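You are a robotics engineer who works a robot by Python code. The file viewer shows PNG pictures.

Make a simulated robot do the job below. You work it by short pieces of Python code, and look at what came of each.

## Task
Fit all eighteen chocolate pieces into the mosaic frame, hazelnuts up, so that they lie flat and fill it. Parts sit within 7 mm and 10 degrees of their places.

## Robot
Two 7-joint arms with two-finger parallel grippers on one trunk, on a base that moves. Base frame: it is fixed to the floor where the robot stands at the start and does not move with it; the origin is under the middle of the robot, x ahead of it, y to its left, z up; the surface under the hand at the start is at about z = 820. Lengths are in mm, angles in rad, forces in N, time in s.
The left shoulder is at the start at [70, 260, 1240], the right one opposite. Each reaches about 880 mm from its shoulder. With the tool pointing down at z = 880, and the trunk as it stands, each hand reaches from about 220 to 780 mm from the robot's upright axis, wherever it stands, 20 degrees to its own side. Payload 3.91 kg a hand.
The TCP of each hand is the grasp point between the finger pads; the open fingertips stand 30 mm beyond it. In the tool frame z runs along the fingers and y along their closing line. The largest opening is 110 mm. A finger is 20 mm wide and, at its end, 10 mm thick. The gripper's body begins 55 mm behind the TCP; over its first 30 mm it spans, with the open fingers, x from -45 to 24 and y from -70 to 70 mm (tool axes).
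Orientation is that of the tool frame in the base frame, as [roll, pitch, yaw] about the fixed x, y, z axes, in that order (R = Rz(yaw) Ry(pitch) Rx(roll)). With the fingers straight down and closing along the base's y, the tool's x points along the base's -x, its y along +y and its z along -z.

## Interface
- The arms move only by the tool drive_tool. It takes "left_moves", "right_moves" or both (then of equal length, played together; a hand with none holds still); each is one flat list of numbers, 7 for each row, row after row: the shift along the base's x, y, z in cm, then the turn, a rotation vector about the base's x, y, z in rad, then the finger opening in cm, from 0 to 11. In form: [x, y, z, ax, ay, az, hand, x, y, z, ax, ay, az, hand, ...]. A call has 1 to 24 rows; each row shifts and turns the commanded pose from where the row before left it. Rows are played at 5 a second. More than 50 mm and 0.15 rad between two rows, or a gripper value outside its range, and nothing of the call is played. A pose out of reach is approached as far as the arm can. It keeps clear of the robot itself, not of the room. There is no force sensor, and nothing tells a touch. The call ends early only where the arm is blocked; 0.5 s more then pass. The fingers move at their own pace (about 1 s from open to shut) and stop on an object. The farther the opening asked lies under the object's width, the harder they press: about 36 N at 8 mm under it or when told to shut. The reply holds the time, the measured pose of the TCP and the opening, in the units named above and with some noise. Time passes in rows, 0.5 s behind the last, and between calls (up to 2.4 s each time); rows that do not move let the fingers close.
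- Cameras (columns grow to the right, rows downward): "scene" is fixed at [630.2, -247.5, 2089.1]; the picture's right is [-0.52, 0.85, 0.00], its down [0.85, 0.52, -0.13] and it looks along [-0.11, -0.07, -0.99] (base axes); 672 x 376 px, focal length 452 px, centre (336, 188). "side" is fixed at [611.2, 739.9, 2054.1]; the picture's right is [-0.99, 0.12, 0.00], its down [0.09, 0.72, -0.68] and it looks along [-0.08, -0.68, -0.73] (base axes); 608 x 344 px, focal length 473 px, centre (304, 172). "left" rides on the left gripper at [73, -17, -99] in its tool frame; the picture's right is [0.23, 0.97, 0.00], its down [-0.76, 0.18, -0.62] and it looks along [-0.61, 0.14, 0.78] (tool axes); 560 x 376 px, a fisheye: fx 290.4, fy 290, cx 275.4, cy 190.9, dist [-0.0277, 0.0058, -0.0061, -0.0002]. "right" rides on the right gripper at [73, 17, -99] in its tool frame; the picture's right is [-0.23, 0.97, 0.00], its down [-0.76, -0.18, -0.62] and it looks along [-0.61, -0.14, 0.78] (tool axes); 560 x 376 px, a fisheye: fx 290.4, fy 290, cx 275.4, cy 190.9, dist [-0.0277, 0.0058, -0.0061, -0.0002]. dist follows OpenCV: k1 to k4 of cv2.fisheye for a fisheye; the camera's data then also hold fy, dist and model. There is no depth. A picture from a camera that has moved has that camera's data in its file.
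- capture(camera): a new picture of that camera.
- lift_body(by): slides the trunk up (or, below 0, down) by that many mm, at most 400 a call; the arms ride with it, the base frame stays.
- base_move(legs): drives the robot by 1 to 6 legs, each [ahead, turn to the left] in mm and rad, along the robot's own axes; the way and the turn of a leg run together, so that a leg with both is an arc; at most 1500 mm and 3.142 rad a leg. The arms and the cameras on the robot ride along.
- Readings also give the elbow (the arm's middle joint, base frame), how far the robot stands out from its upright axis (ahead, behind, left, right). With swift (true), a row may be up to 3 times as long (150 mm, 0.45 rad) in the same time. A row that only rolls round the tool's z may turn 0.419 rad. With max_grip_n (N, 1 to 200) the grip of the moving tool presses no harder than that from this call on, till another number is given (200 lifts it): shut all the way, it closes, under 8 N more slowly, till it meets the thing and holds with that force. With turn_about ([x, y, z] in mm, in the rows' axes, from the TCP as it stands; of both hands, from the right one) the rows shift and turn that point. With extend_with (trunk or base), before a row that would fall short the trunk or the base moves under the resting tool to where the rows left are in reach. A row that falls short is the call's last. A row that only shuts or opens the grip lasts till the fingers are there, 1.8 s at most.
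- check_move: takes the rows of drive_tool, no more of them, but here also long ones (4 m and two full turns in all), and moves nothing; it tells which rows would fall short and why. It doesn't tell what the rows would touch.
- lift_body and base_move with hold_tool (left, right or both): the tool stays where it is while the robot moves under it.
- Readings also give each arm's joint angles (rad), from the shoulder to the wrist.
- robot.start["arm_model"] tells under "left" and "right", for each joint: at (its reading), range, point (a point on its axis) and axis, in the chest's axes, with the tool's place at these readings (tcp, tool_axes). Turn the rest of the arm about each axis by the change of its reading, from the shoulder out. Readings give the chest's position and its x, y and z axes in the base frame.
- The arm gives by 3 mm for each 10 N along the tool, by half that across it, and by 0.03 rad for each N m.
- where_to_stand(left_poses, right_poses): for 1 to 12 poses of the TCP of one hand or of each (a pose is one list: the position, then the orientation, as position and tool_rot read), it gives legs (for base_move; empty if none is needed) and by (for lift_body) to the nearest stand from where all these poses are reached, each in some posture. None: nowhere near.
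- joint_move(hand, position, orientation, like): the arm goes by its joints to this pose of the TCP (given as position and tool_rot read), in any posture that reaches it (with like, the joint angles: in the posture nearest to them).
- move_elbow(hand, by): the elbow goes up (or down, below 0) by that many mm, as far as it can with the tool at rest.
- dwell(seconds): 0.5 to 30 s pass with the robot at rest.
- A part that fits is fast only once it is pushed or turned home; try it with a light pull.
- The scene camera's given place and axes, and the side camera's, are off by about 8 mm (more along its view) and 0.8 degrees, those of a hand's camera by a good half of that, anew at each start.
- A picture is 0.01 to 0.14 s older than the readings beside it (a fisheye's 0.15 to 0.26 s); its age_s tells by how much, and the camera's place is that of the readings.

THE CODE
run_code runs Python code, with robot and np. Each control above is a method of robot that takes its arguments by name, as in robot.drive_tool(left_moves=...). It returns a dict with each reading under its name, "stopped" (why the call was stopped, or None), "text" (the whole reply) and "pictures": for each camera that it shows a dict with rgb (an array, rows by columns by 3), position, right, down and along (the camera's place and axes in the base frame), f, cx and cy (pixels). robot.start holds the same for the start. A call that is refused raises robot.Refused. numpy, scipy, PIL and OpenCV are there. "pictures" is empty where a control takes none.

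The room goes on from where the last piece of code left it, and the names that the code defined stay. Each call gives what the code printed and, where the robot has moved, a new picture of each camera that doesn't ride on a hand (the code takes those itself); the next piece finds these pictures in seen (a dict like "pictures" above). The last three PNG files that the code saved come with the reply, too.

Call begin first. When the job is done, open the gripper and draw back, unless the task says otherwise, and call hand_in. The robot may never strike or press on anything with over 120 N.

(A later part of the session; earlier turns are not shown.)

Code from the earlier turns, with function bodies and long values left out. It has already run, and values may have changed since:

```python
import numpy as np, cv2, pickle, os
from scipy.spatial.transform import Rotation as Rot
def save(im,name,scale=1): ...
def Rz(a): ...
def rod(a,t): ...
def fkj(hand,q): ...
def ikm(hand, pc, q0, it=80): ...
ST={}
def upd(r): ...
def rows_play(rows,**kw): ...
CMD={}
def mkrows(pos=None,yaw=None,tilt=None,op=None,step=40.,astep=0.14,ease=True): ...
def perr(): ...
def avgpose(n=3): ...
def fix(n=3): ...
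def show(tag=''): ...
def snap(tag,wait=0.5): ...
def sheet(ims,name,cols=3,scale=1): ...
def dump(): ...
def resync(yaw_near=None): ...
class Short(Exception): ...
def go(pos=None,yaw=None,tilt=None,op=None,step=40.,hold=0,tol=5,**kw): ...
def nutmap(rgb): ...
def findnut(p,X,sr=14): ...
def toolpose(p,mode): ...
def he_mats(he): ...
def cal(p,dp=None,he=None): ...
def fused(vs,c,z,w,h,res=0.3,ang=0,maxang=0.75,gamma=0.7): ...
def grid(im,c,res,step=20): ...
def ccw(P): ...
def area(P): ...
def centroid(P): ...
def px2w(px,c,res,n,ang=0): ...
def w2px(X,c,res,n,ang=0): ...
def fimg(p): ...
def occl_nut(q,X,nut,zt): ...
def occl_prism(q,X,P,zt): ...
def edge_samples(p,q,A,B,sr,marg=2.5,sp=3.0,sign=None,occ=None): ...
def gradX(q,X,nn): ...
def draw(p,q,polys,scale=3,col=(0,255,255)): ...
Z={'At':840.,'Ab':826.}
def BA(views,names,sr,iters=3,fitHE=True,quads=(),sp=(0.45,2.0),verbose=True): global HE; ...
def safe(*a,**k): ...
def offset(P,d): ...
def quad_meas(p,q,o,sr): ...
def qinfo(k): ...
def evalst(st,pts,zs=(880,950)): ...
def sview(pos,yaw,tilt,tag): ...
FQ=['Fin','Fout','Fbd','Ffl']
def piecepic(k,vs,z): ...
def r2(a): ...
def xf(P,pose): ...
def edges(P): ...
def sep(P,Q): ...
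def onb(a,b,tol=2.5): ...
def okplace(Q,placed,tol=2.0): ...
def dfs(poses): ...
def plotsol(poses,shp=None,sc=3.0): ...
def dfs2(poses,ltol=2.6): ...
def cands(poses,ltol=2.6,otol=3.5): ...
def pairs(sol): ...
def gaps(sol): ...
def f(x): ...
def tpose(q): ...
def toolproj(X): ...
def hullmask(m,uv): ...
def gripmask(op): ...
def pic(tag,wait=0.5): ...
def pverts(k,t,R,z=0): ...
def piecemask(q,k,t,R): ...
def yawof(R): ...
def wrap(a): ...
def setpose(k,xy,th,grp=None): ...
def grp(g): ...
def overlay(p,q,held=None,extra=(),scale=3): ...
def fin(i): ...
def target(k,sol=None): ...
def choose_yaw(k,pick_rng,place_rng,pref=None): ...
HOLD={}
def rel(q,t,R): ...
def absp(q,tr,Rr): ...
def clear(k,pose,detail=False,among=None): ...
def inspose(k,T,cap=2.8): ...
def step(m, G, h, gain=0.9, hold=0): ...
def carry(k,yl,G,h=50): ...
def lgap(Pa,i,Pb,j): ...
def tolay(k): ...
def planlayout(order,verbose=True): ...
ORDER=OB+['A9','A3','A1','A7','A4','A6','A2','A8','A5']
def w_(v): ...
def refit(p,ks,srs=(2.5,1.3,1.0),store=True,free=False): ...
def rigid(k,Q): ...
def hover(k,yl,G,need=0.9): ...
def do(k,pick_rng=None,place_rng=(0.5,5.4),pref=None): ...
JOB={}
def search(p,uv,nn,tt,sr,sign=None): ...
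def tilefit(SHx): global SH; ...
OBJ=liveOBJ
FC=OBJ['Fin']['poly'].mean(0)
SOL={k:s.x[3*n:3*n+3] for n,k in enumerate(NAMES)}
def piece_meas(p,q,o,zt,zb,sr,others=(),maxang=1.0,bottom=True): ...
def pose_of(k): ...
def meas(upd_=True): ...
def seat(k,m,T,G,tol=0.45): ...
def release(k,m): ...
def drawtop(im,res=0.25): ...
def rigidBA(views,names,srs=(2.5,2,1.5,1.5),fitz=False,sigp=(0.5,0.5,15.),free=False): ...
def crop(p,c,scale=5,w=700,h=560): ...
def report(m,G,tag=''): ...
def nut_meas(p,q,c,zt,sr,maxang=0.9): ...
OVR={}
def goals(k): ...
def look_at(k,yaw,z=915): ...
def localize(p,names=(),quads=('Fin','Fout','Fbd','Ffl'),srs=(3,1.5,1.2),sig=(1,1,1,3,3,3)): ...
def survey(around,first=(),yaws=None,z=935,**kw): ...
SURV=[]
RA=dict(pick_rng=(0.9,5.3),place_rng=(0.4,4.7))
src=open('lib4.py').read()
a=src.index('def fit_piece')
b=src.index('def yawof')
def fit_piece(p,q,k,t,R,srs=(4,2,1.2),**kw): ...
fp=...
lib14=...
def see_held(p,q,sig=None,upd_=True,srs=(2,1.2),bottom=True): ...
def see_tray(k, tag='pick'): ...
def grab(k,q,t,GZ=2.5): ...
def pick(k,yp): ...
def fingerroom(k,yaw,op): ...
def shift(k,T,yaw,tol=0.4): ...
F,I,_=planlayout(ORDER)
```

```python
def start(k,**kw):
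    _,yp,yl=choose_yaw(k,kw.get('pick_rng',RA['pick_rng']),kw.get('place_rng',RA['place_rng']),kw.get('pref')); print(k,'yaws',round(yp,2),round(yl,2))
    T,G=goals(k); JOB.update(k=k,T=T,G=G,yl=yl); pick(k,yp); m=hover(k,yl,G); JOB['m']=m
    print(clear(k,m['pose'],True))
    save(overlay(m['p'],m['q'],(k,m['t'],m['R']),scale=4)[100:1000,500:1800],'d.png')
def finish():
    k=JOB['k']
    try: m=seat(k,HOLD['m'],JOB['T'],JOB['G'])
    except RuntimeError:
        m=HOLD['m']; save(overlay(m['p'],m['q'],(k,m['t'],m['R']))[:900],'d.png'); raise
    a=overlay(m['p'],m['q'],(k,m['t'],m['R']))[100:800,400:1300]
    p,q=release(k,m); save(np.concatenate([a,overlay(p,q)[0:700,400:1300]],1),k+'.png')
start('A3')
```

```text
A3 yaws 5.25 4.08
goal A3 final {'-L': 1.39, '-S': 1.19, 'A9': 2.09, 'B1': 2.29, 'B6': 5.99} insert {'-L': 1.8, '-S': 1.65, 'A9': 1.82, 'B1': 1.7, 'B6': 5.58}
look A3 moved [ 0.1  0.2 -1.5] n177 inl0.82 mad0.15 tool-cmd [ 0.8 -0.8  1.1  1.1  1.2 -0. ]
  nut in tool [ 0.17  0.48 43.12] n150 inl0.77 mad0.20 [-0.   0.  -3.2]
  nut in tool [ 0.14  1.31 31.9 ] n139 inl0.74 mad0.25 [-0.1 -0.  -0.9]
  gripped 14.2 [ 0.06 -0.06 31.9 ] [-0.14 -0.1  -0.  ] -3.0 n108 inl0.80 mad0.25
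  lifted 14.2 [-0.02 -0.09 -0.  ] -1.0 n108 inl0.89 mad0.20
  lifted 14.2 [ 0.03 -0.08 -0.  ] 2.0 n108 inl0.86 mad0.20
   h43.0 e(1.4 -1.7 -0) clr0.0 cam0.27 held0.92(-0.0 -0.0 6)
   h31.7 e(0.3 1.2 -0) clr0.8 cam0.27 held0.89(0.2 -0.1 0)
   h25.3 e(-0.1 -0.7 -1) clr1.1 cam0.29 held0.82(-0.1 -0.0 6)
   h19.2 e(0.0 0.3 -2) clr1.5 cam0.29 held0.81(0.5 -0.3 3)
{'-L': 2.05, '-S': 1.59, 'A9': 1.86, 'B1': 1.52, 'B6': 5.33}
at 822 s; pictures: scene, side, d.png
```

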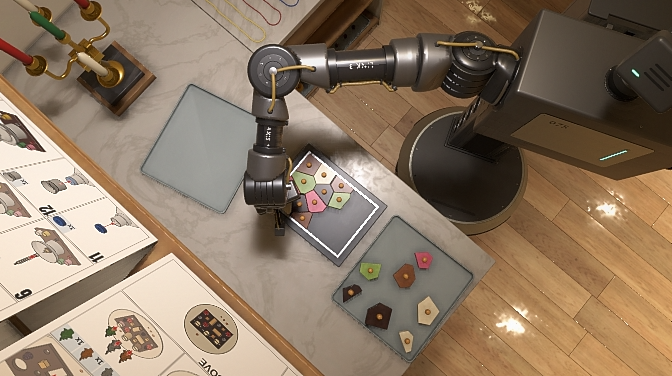

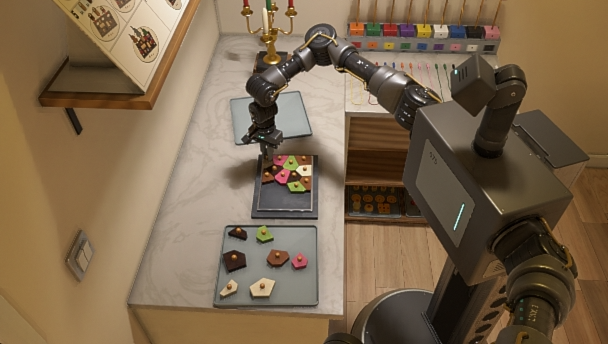

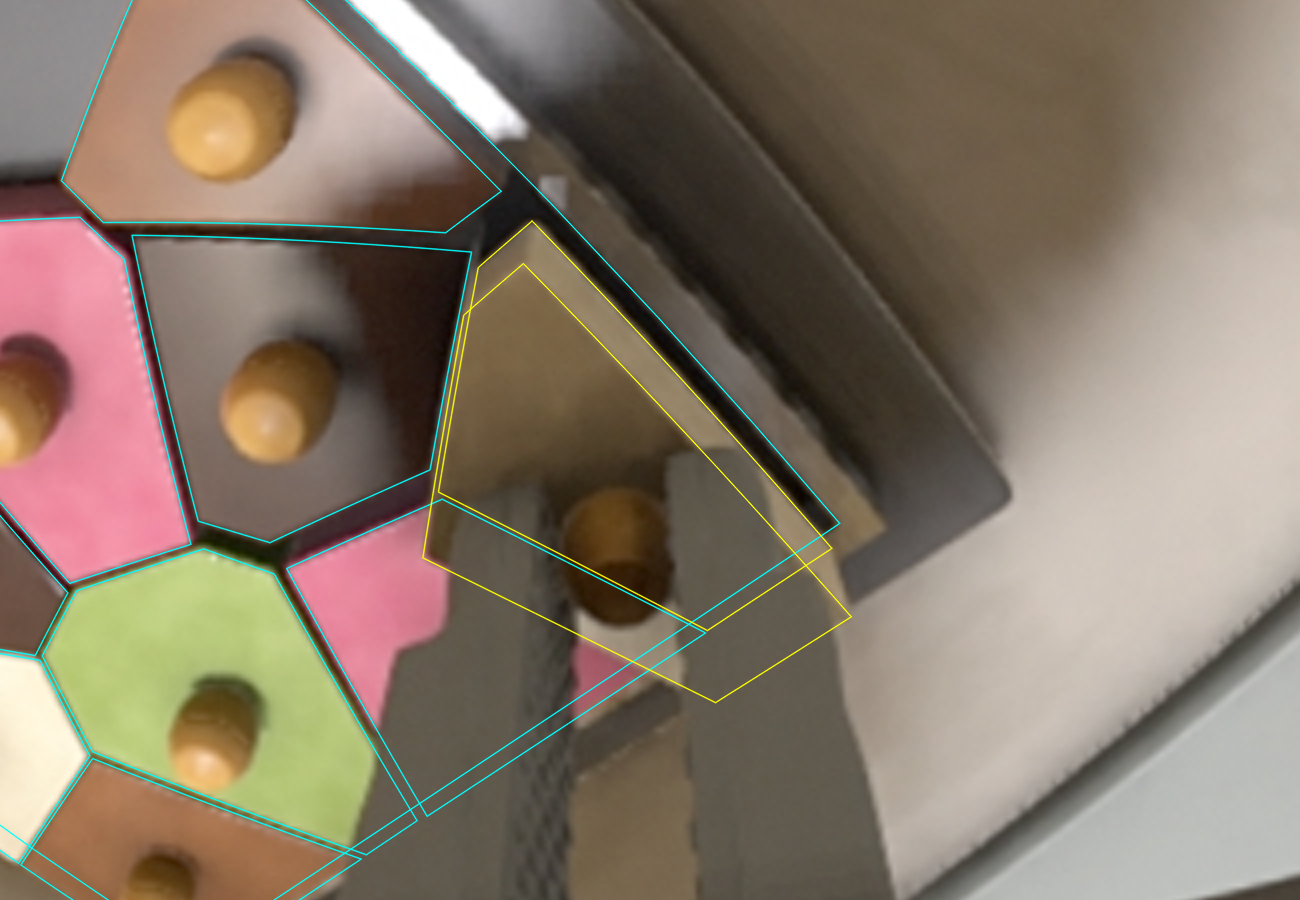

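```python
JOB['T']=w_(SOL['A3']+[-0.2,-0.2,0]); print(clear('A3',JOB['T'],True))
finish()
```

```text
{'-L': 0.73, '-S': 0.74, 'A9': 2.37, 'B1': 3.09}
   h13.1 e(-0.1 0.0 -2) clr1.7 cam0.29 held0.63(0.2 -0.2 1)
   h8.4 e(-0.8 0.3 -1) clr1.1 cam0.32 held0.69(0.2 -0.3 -3)
   h5.0 e(0.4 0.2 7) clr0.5 cam0.31 held0.94(-0.1 -0.2 6)
   h2.0 e(-0.1 0.5 -2) clr0.9 cam0.31 held0.97(-0.2 -0.2 1)
   h1.6 e(-0.8 -0.1 -2) clr0.5 cam0.30 held0.89(-0.2 -0.2 -2)
   h1.8 e(0.2 0.1 -1) clr0.6 cam0.29 held1.00(-0.1 -0.2 1)
  down h-0.3 e(0.2 0.1 -1) clr0.5 cam0.28 held0.91(-0.3 -0.2 -0)
  survey mad0.18 {}
  placed A3 clear {'-L': 0.92, '-S': 0.29, 'A9': 2.85, 'B1': 2.99} vs nominal [ 0.  -0.5]
at 839 s; pictures: scene, side, A3.png
```

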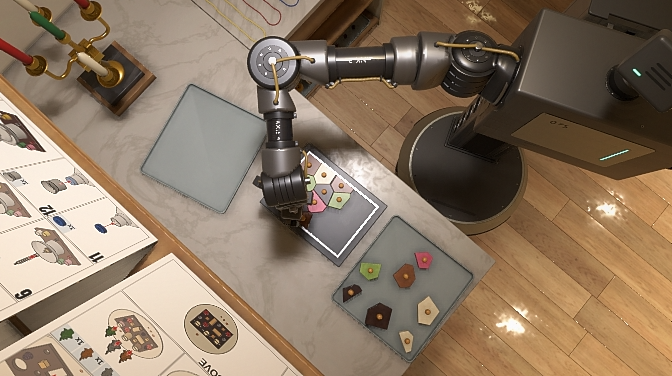

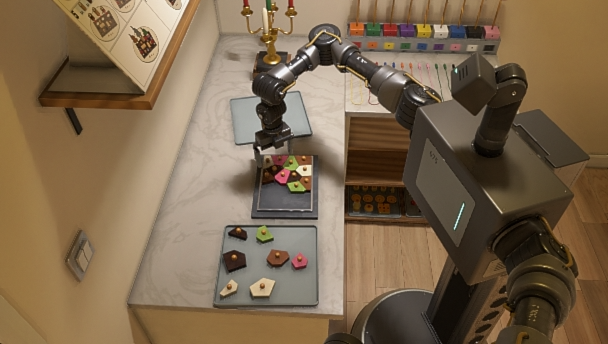

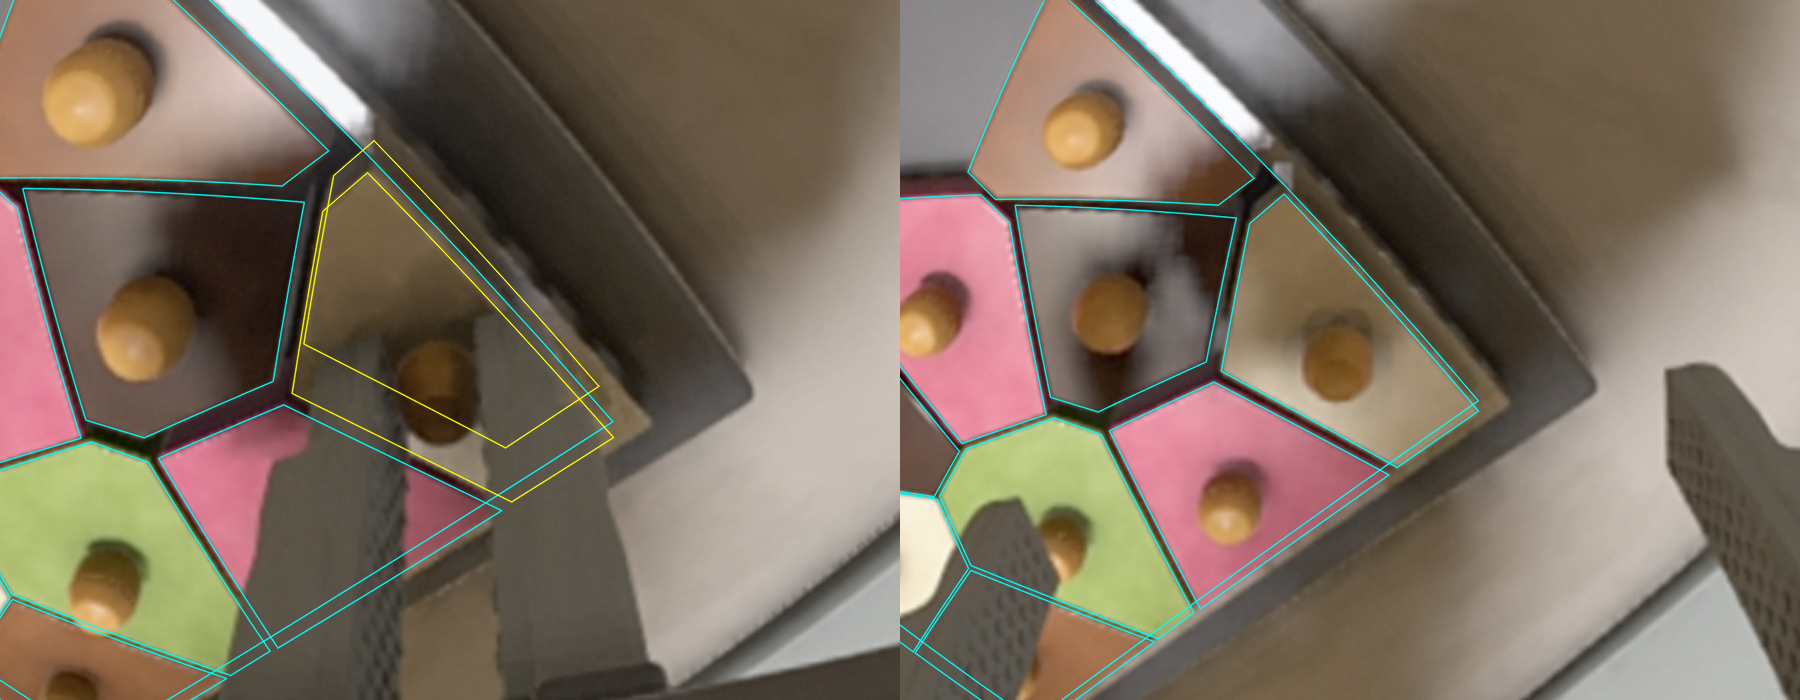

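```python
def bestyaw(k,rng=(0.6,4.6),pref=None):
    o=OBJ[k]; dirc=np.arctan2(*(FC-o['nut'])[::-1]) if pref is None else pref
    return max(np.arange(rng[0],rng[1],0.1),key=lambda y:min(fingerroom(k,y,26),12)/4+np.cos(y+np.pi-dirc))
shift('B1',w_(SOL['B1']+[-0.5,0.6,0]),bestyaw('B1'))
```

```text
shift B1 [-2.24 -2.64  0.02] finger room 10.9 {'A3': 2.1, 'A9': 1.76, 'B2': 1.94, 'B6': 4.97, 'B8': 1.67}
  nut in tool [-0.18 -0.59 52.49] n74 inl0.76 mad0.24 [-0.3 -0.2  8.3]
  nut in tool [ 0.93  0.29 40.81] n72 inl0.75 mad0.25 [-0.4 -0.2 11.1]
  nut in tool [ 0.4   0.33 31.51] n63 inl0.51 mad0.57 [-0.3 -0.   7.5]
  gripped 13.9 [ 0.4   0.   31.51] [1.1  0.03 0.  ] -15.0 n52 inl0.50 mad0.15
   h0.6 e(-0.3 0.3 -0) clr1.3 cam0.30 held0.54(1.1 0.1 -13)
   h1.3 e(-0.1 0.3 -0) clr1.1 cam0.28 held0.83(1.2 -0.0 -8)
   h1.9 e(0.0 0.5 -6) clr1.7 cam0.30 held0.98(1.2 -0.1 -6)
   h1.5 e(0.2 0.7 1) clr1.5 cam0.27 held1.00(1.2 -0.1 -5)
   h2.2 e(0.8 0.1 -5) clr1.7 cam0.27 held0.92(0.3 0.7 -0)
   h1.9 e(0.0 -0.5 4) clr1.3 cam0.27 held0.92(0.3 0.7 -2)
   h1.9 e(0.0 -0.5 4) clr1.2 cam0.26 held0.92(0.2 0.8 -4)
   h1.5 e(-0.3 0.3 -5) clr1.5 cam0.28 held1.00(1.2 -0.1 -6)
   h1.9 e(0.1 0.2 4) clr1.8 cam0.28 held0.88(0.6 0.4 -1)
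  down h0.6 e(-0.2 1.0 5) clr1.0 cam0.31 held1.00(1.2 -0.1 -4)
  survey mad0.18 {}
  placed B1 clear {'A3': 2.81, 'A9': 2.63, 'B2': 1.13, 'B6': 4.79, 'B8': 1.72} vs nominal [0.3 0.7]
at 869 s; pictures: scene, side, B1.png
```

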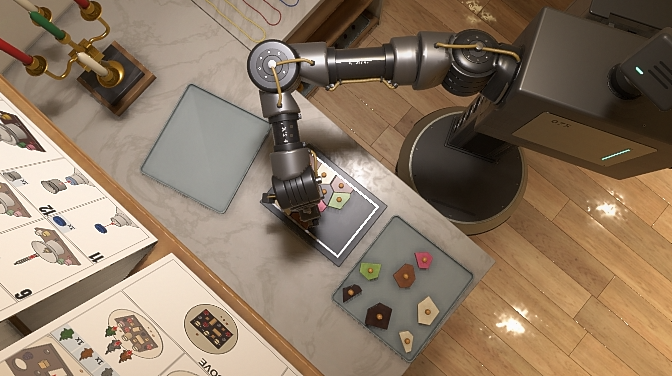

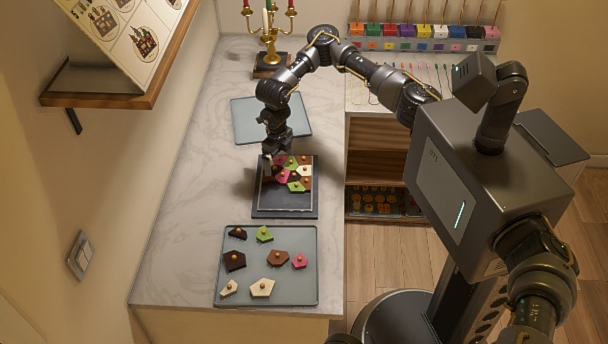

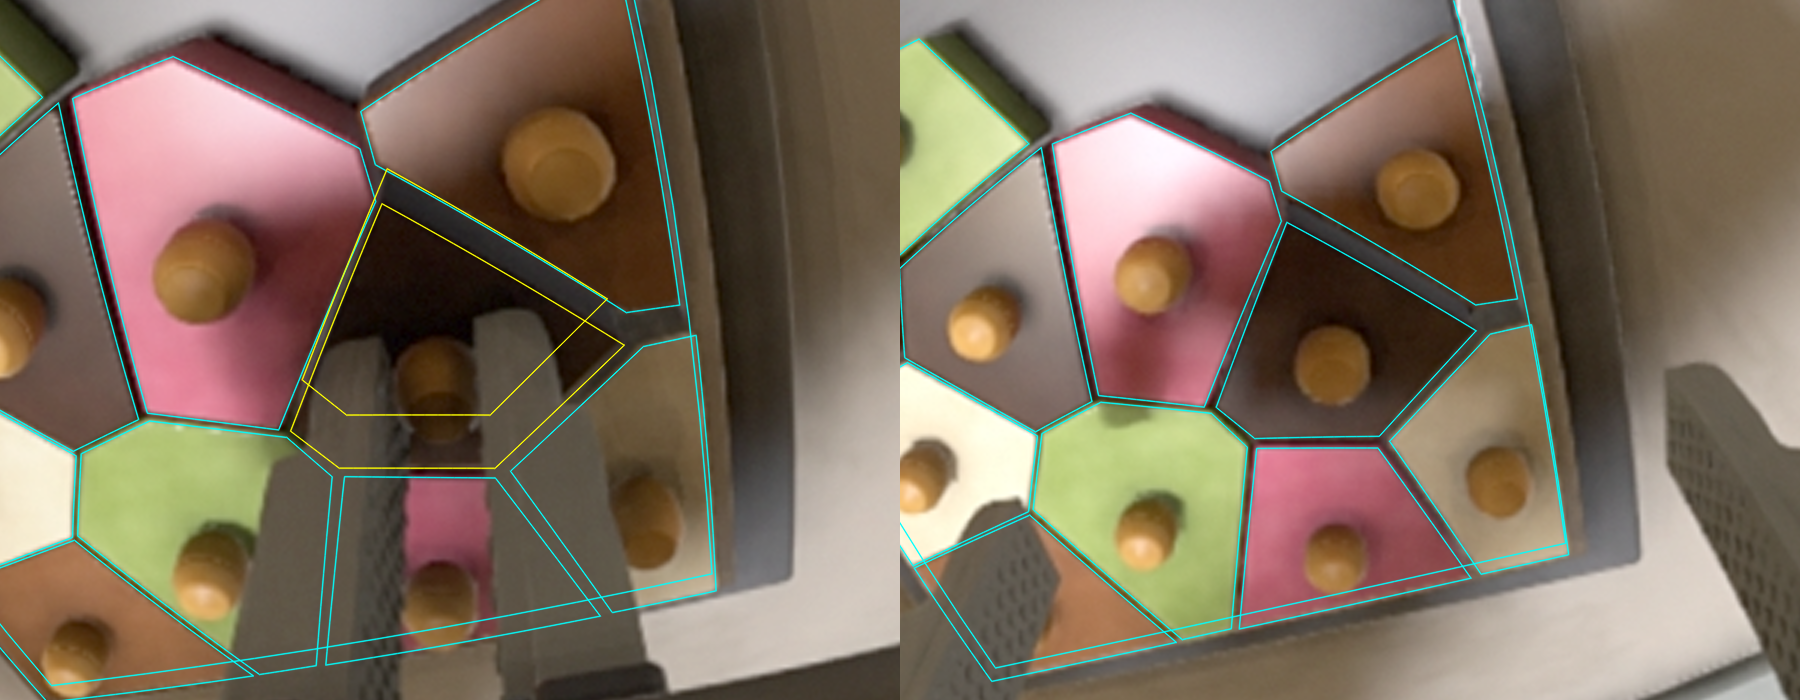

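```python
shift('B6',w_(SOL['B6']+[-0.3,-0.2,0]),bestyaw('B6'))
planlayout(ORDER)
shift('B3',w_(SOL['B3']+[-1.2,0.3,0]),bestyaw('B3'))
planlayout(ORDER);
```

```text
shift B6 [ 0.5  -5.74  0.  ] finger room 24.0 {'-S': 0.68, 'A3': 1.15, 'B1': 1.94, 'B2': 3.21}
  nut in tool [-0.05  0.31 52.44] n92 inl0.91 mad0.18 [-0.  -0.2 11.1]
  nut in tool [-0.04 -0.43 41.06] n83 inl0.90 mad0.14 [-0.1 -0.2  6. ]
  nut in tool [ 0.11 -0.34 32.9 ] n84 inl0.93 mad0.14 [-0.1 -0.1  4.1]
  gripped 13.8 [ 0.11  0.   32.9 ] [0.24 0.2  0.  ] -2.0 n71 inl0.97 mad0.16
   h-0.4 e(0.3 0.1 -1) clr1.7 cam0.25 held0.97(0.2 0.2 -1)
   h1.3 e(0.5 0.1 -1) clr1.5 cam0.23 held0.97(0.3 0.2 -2)
   h2.0 e(0.2 0.1 -1) clr1.4 cam0.25 held0.97(0.3 0.2 -1)
   h1.7 e(-0.1 0.0 -1) clr1.4 cam0.24 held0.99(0.3 0.2 -1)
   h2.4 e(0.4 0.5 -1) clr0.6 cam0.24 held0.99(0.3 0.2 -2)
   h1.0 e(-1.2 0.9 -1) clr1.4 cam0.23 held0.97(0.3 0.2 -1)
   h2.0 e(-0.3 -0.5 -1) clr0.6 cam0.25 held0.99(0.3 0.2 -2)
   h1.6 e(0.6 -0.2 -1) clr0.0 cam0.25 held0.94(0.3 0.2 -2)
   h2.3 e(-0.5 0.4 -1) clr1.2 cam0.26 held0.96(0.3 0.2 -2)
   h1.6 e(-0.0 0.1 -1) clr0.7 cam0.25 held0.97(0.3 0.2 -2)
  down h-0.3 e(-0.3 0.6 7) clr1.0 cam0.25 held0.99(0.2 0.2 -1)
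  survey mad0.18 {'B1': (0.1, 0.0, -11.2), 'B6': (-0.5, 0.1, 3.7)}
  placed B6 clear {'-S': 1.38, 'A3': 1.73, 'B1': 1.5, 'B2': 2.16} vs nominal [0.3 0.7]
2.32 {'A1': 2.6, 'A7': 2.5, 'A4': 2.5, 'A6': 2.6, 'A2': 2.0, 'A8': 1.8, 'A5': 2.2} max shift 1.97 minfinal 1.17
shift B3 [-0.   -2.4  -0.01] finger room 14.3 {'+S': 0.5, 'B5': 1.83, 'B7': 0.42, 'B9': 2.04}
  nut in tool [-1.37 -0.91 51.74] n73 inl0.86 mad0.30 [ 0.2  0.4 -6.6]
  nut in tool [ 0.64  0.34 40.42] n67 inl0.70 mad0.37 [ 0.2  0.3 -0.2]
  nut in tool [ 0.49  0.42 32.04] n60 inl0.80 mad0.28 [0.2 0.3 0.8]
  gripped 14.4 [ 0.49  0.   32.04] [-0.39 -0.2  -0.  ] -8.0 n43 inl0.79 mad0.33
   h0.1 e(0.4 -0.1 -0) clr0.3 cam0.33 held0.74(-0.4 -0.2 -5)
   h1.7 e(0.3 0.6 -0) clr0.1 cam0.32 held0.79(-0.4 0.2 -3)
   h2.4 e(0.1 0.3 4) clr0.5 cam0.35 held0.84(-0.4 0.3 -1)
   h2.0 e(0.1 0.6 1) clr0.5 cam0.31 held0.84(-0.5 0.3 5)
   h1.7 e(-0.0 0.1 1) clr0.5 cam0.32 held0.84(-0.5 0.3 2)
  down h0.0 e(-0.3 -0.4 2) clr0.3 cam0.35 held0.93(-0.5 -0.1 -4)
  survey mad0.16 {'B5': (0.5, 0.4, 8.5), 'B7': (0.5, -0.1, 6.8)}
  placed B3 clear {'+S': 0.53, 'B5': 2.7, 'B7': 0.9, 'B9': 1.83} vs nominal [-1.3  0.3]
3.07 {'A1': 2.6, 'A7': 2.5, 'A4': 2.5, 'A6': 2.6, 'A2': 2.0, 'A8': 1.7, 'A5': 2.1} max shift 1.7 minfinal 1.17
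at 926 s; pictures: scene, side, B6.png, B3.png
```

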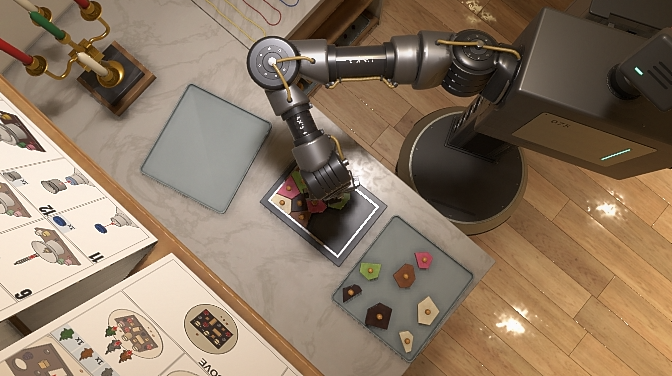

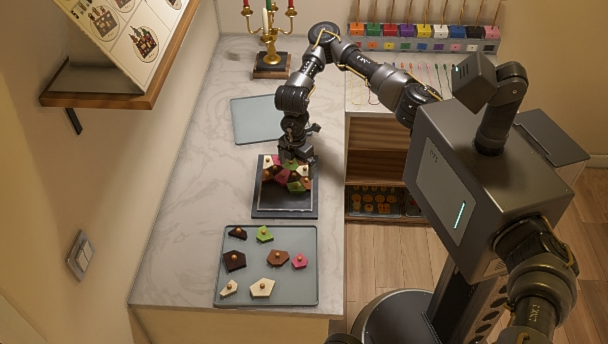

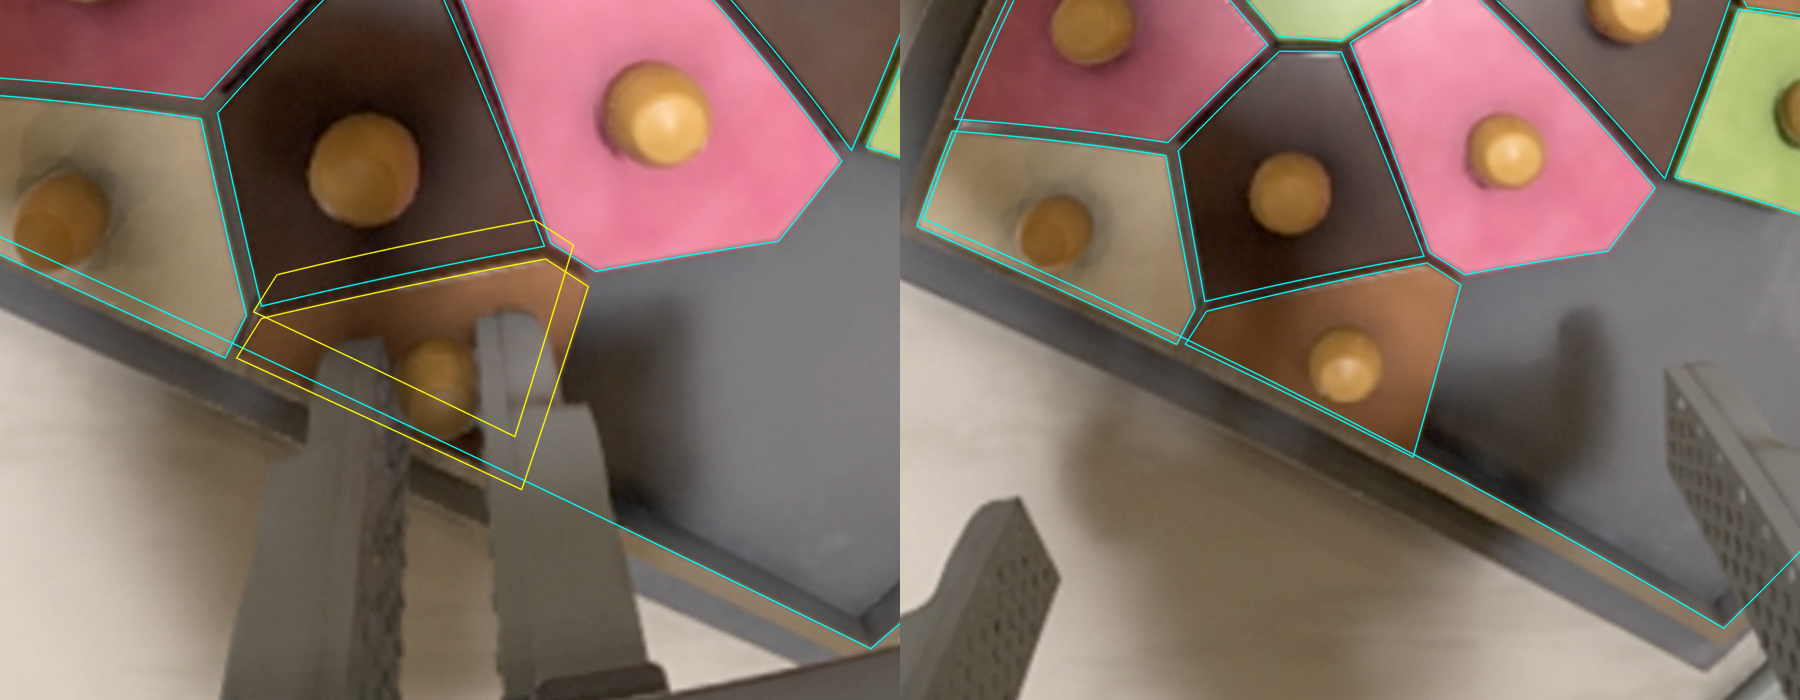

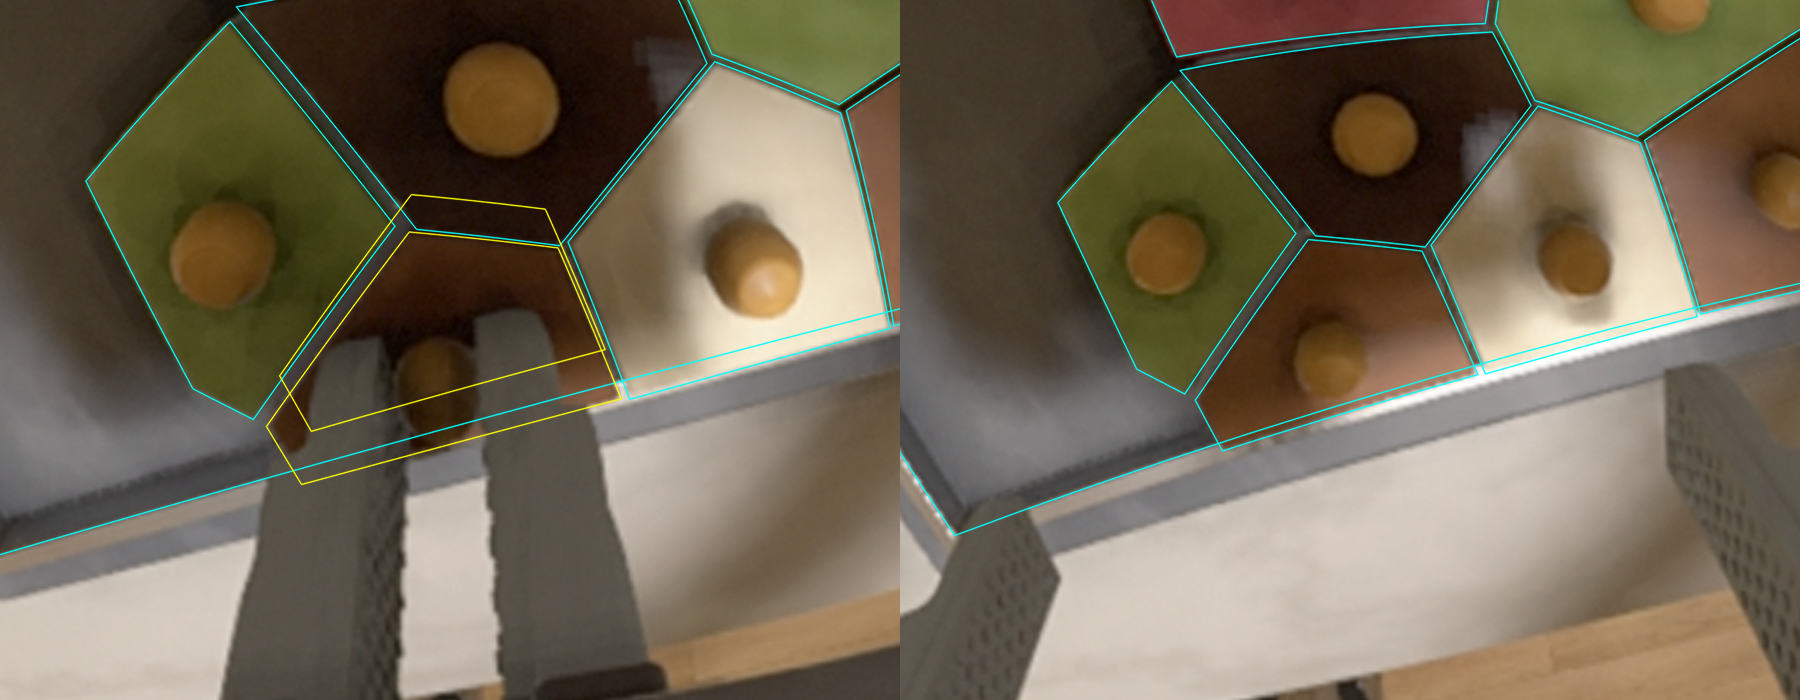

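```python
OVR.clear()
do('A1',**RA); do('A7',**RA); planlayout(ORDER);
```

```text
A1 yaws 0.9 2.81
goal A1 final {'+S': 0.63, 'B3': 3.77, 'B5': 2.84} insert {'+S': 3.41, 'B5': 3.42}
look A1 moved [ 0.1 -0.1 -3.7] n140 inl0.91 mad0.20 tool-cmd [ 1.9  0.8  0.2 -3.7 -2.6 -1.4]
  nut in tool [-0.49  0.26 41.96] n118 inl0.69 mad0.42 [  0.1  -0.  -12.1]
  nut in tool [ 0.1  -0.85 31.05] n111 inl0.73 mad0.37 [  0.2   0.1 -13. ]
  gripped 14.2 [-0.39  0.02 31.05] [-0.82  0.04 -0.  ] 1.0 n88 inl0.75 mad0.28
  lifted 14.2 [-0.23  0.05  0.  ] 9.0 n89 inl0.73 mad0.35
  lifted 14.2 [-0.19  0.05  0.  ] 6.0 n89 inl0.80 mad0.27
   h41.2 e(1.0 -1.4 1) clr1.8 cam0.30 held0.80(-0.1 0.0 -5)
   h31.2 e(-1.0 -0.7 3) clr2.5 cam0.27 held0.77(-0.0 0.0 -6)
   h25.9 e(0.2 0.8 3) clr3.4 cam0.30 held0.82(-0.0 0.0 -4)
   h20.0 e(-0.4 -0.7 -6) clr3.0 cam0.32 held0.66(-0.1 0.2 -4)
   h12.8 e(-0.1 0.4 3) clr3.2 cam0.30 held0.68(-0.2 0.3 -10)
   h7.3 e(0.7 1.0 3) clr3.3 cam0.33 held0.55(-0.1 0.3 -9)
   h5.1 e(1.1 0.1 -7) clr2.6 cam0.35 held0.51(-0.1 0.3 -10)
   h2.7 e(0.3 0.8 2) clr0.8 cam0.37 held0.53(-0.1 0.3 -7)
   h1.5 e(0.1 0.1 1) clr0.7 cam0.36 held0.46(0.0 0.3 -9)
  down h-0.2 e(0.3 -0.7 2) clr0.9 cam0.35 held0.34(0.1 0.3 -1)
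  survey mad0.19 {'A9': (0.2, -0.4, 4.5), 'B1': (0.2, -0.4, 4.6), 'B7': (0.1, -0.3, -4.8)}
  placed A1 clear {'+S': 0.67, 'B3': 3.05, 'B5': 2.01} vs nominal [-0.   0.1]
A7 yaws 5.25 1.1
goal A7 final {'+L': 0.64, '+S': 0.62, 'A1': 2.02} insert {'+L': 3.18, 'A1': 3.19}
look A7 moved [-0.5  0.4  2.8] n120 inl0.82 mad0.20 tool-cmd [ 0.  -2.4  1.  -1.3 -4.1  1.4]
  nut in tool [-1.06 -0.25 42.6 ] n124 inl0.67 mad0.29 [-0.2  0.1 -1.1]
  nut in tool [-1.25 -0.22 31.58] n112 inl0.58 mad0.52 [-0.2  0.1  0.3]
  gripped 13.9 [-1.46 -0.01 31.58] [-0.35 -0.02 -0.  ] -8.0 n80 inl0.71 mad0.42
  lifted 13.9 [-0.04 -0.02 -0.  ] -7.0 n82 inl0.66 mad0.52
  lifted 13.9 [-0.01 -0.02 -0.  ] -6.0 n82 inl0.68 mad0.49
   h41.5 e(1.3 -0.9 1) clr3.3 cam0.21 held0.95(0.5 -0.0 2)
   h32.2 e(-0.1 -0.1 1) clr3.0 cam0.22 held0.92(0.4 -0.0 1)
   h24.9 e(0.6 -0.0 -8) clr2.9 cam0.21 held0.93(0.3 -0.0 0)
   h19.3 e(-0.5 -0.6 0) clr2.4 cam0.20 held1.00(0.2 -0.0 6)
   h13.2 e(0.6 -0.1 1) clr3.2 cam0.21 held1.00(0.2 0.0 3)
   h7.8 e(0.1 0.3 0) clr2.3 cam0.20 held1.00(0.2 0.0 2)
   h5.4 e(1.1 0.2 -0) clr1.3 cam0.20 held1.00(0.2 0.0 2)
   h1.4 e(0.6 -0.7 -1) clr1.3 cam0.19 held1.00(0.1 -0.0 1)
   h2.2 e(0.4 0.1 -1) clr0.5 cam0.21 held0.92(0.1 0.0 0)
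  down h-0.6 e(0.2 -0.2 -1) clr0.8 cam0.20 held1.00(-0.0 -0.0 1)
  survey mad0.19 {'A7': (-0.5, -0.5, 0.5), 'B8': (-0.1, -0.4, -6.1)}
  placed A7 clear {'+L': 1.41, '+S': 0.43, 'A1': 1.07} vs nominal [-0.5  0.5]
2.86 {'A4': 2.5, 'A6': 2.6, 'A2': 2.0, 'A8': 1.8, 'A5': 1.9} max shift 1.42 minfinal 1.13
at 1019 s; pictures: scene, side, A1.png, A7.png
```

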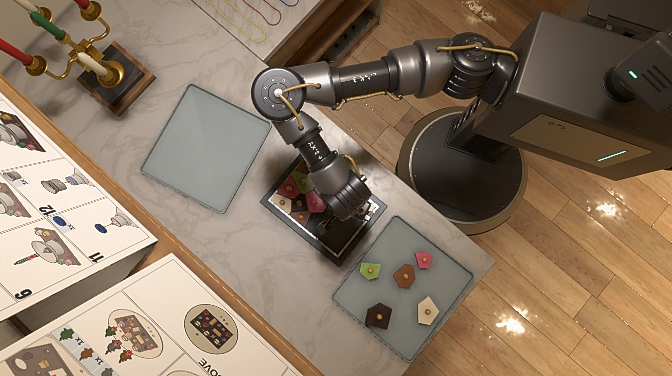

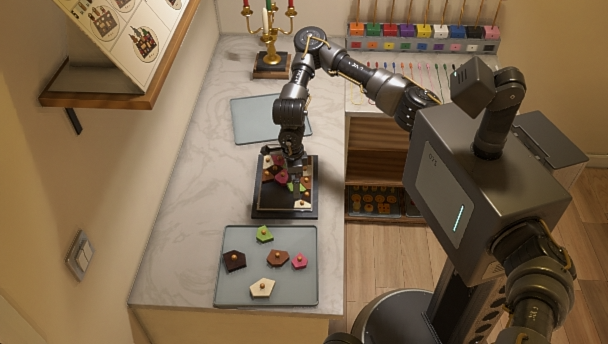

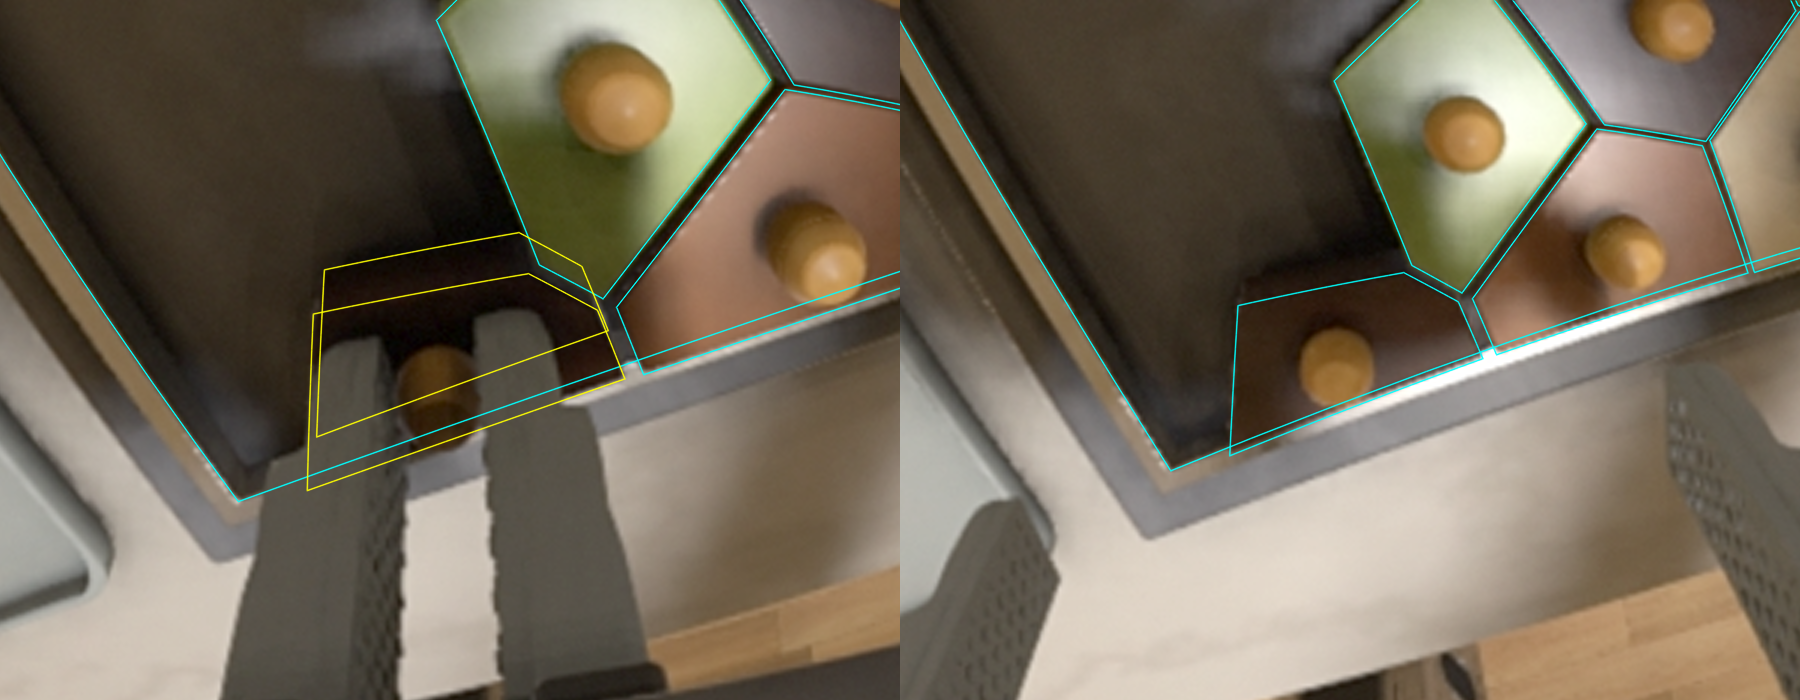

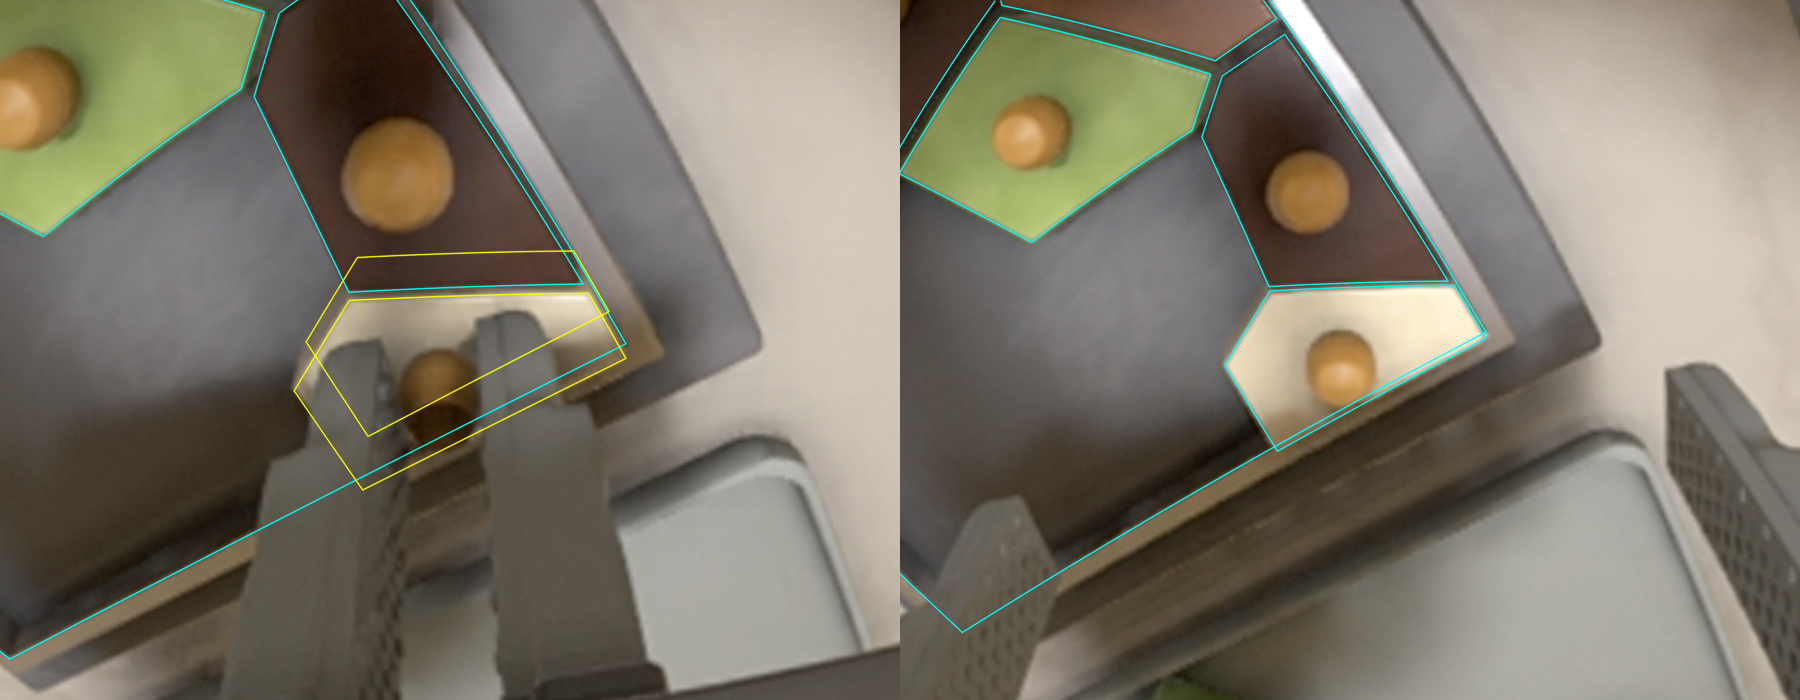

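```python
do('A4',**RA); do('A6',**RA); planlayout(ORDER); planlayout(ORDER[:-3]+['A8','A2','A5']);
```

```text
A4 yaws 2.8 1.85
goal A4 final {'A1': 1.13, 'A7': 2.21, 'B5': 1.17} insert {'A7': 3.16, 'B5': 3.18}
look A4 moved [ 0.4  0.3 -1.4] n131 inl0.92 mad0.16 tool-cmd [ 2.1 -2.2 -1.3 -5.2  5.8 -1.2]
  nut in tool [-1.56  0.98 42.97] n158 inl0.82 mad0.20 [ 0.2  0.3 -2.8]
  nut in tool [-0.17  0.08 32.33] n147 inl0.80 mad0.17 [ 0.2  0.4 -3.5]
  gripped 14.3 [-0.33 -0.   32.33] [-0.27 -0.    0.  ] 1.0 n128 inl0.71 mad0.25
  lifted 14.3 [-0.07 -0.01 -0.  ] 5.0 n129 inl0.90 mad0.17
  lifted 14.3 [-0.02 -0.02 -0.  ] 5.0 n129 inl0.96 mad0.13
   h41.6 e(2.3 -1.1 1) clr2.5 cam0.16 held0.81(0.0 0.0 9)
   h32.3 e(-0.2 0.5 -1) clr2.6 cam0.15 held0.84(-0.0 0.0 8)
   h24.7 e(0.5 -0.7 -2) clr2.6 cam0.14 held0.81(-0.0 0.0 8)
   h20.0 e(-0.1 0.2 -2) clr2.9 cam0.17 held0.80(-0.0 0.0 8)
   h13.1 e(-0.5 -0.3 -3) clr2.7 cam0.16 held0.65(0.1 0.2 -3)
   h7.8 e(0.7 -0.1 -4) clr2.8 cam0.17 held0.76(0.1 0.3 -6)
   h5.5 e(1.0 0.0 2) clr2.1 cam0.18 held0.77(0.1 0.3 -6)
   h2.3 e(1.4 0.1 -2) clr1.5 cam0.17 held0.65(0.0 0.3 -3)
   h2.0 e(0.2 0.3 -2) clr1.2 cam0.18 held0.68(0.0 0.3 -7)
  down h-0.1 e(0.4 0.5 -2) clr1.3 cam0.20 held0.72(-0.1 0.1 -4)
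  survey mad0.20 {'A9': (-0.4, 0.0, -0.3), 'B1': (-0.6, -0.3, -0.4), 'B4': (-0.3, 0.0, -0.0), 'B6': (0.5, -0.2, -3.4)}
  placed A4 clear {'A1': 1.28, 'A7': 1.69, 'B5': 1.98} vs nominal [-0.5  0.8]
A6 yaws 1.3 0.88
goal A6 final {'+L': 0.57, '-S': 0.56} insert {'+L': 3.59, '-S': 3.61}
look A6 moved [-0.  -0.5  1.8] n137 inl0.85 mad0.24 tool-cmd [ 1.3 -2.  -0.3 -1.2 -3.3 -1.8]
  nut in tool [ 0.34 -1.31 42.97] n188 inl0.93 mad0.23 [-0.1 -0.1  2. ]
  nut in tool [-0.09  0.2  32.57] n199 inl0.91 mad0.18 [-0.  -0.   0.4]
  gripped 14.3 [-0.05  0.05 32.57] [ 0.06  0.08 -0.  ] 3.0 n164 inl0.87 mad0.22
  lifted 14.3 [ 0.02 -0.01 -0.  ] -1.0 n164 inl0.94 mad0.16
  lifted 14.3 [ 0.01 -0.03 -0.  ] 1.0 n164 inl0.83 mad0.15
   h43.0 e(0.3 -0.7 -6) clr3.1 cam0.16 held0.79(0.0 -0.1 3)
   h31.0 e(0.5 0.2 2) clr3.1 cam0.16 held0.74(-0.1 -0.1 4)
   h25.5 e(-0.0 -0.2 2) clr3.5 cam0.17 held0.71(-0.1 -0.1 3)
   h19.7 e(-0.2 0.1 2) clr3.6 cam0.18 held0.65(-0.2 -0.1 15)
   h13.0 e(0.3 0.0 -7) clr3.2 cam0.18 held0.85(-0.3 -0.6 -1)
   h8.6 e(-0.8 0.4 2) clr2.8 cam0.19 held0.92(-0.3 -0.7 -3)
   h3.8 e(-1.0 -0.2 1) clr2.2 cam0.18 held0.87(-0.2 -0.3 4)
   h2.4 e(-0.4 -0.2 1) clr0.9 cam0.16 held0.83(-0.2 -0.3 5)
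  down h-0.1 e(-0.0 -0.3 1) clr0.5 cam0.17 held0.85(-0.2 -0.3 4)
  survey mad0.17 {'A1': (-0.5, -0.3, 9.6), 'A6': (-0.8, 0.5, 3.2), 'B1': (0.2, 0.4, -6.7), 'B7': (0.2, 0.1, -11.2), 'B8': (-0.3, 0.4, -6.2), 'B9': (0.1, 0.3, 5.8)}
  placed A6 clear {'+L': 0.51, '-S': 1.31} vs nominal [0.4 0.5]
3.96 {'A2': 1.5, 'A8': 2.0, 'A5': 1.9} max shift 1.09 minfinal 1.17
3.96 {'A8': 2.0, 'A2': 1.5, 'A5': 1.9} max shift 1.09 minfinal 1.17
at 1103 s; pictures: scene, side, A4.png, A6.png
```

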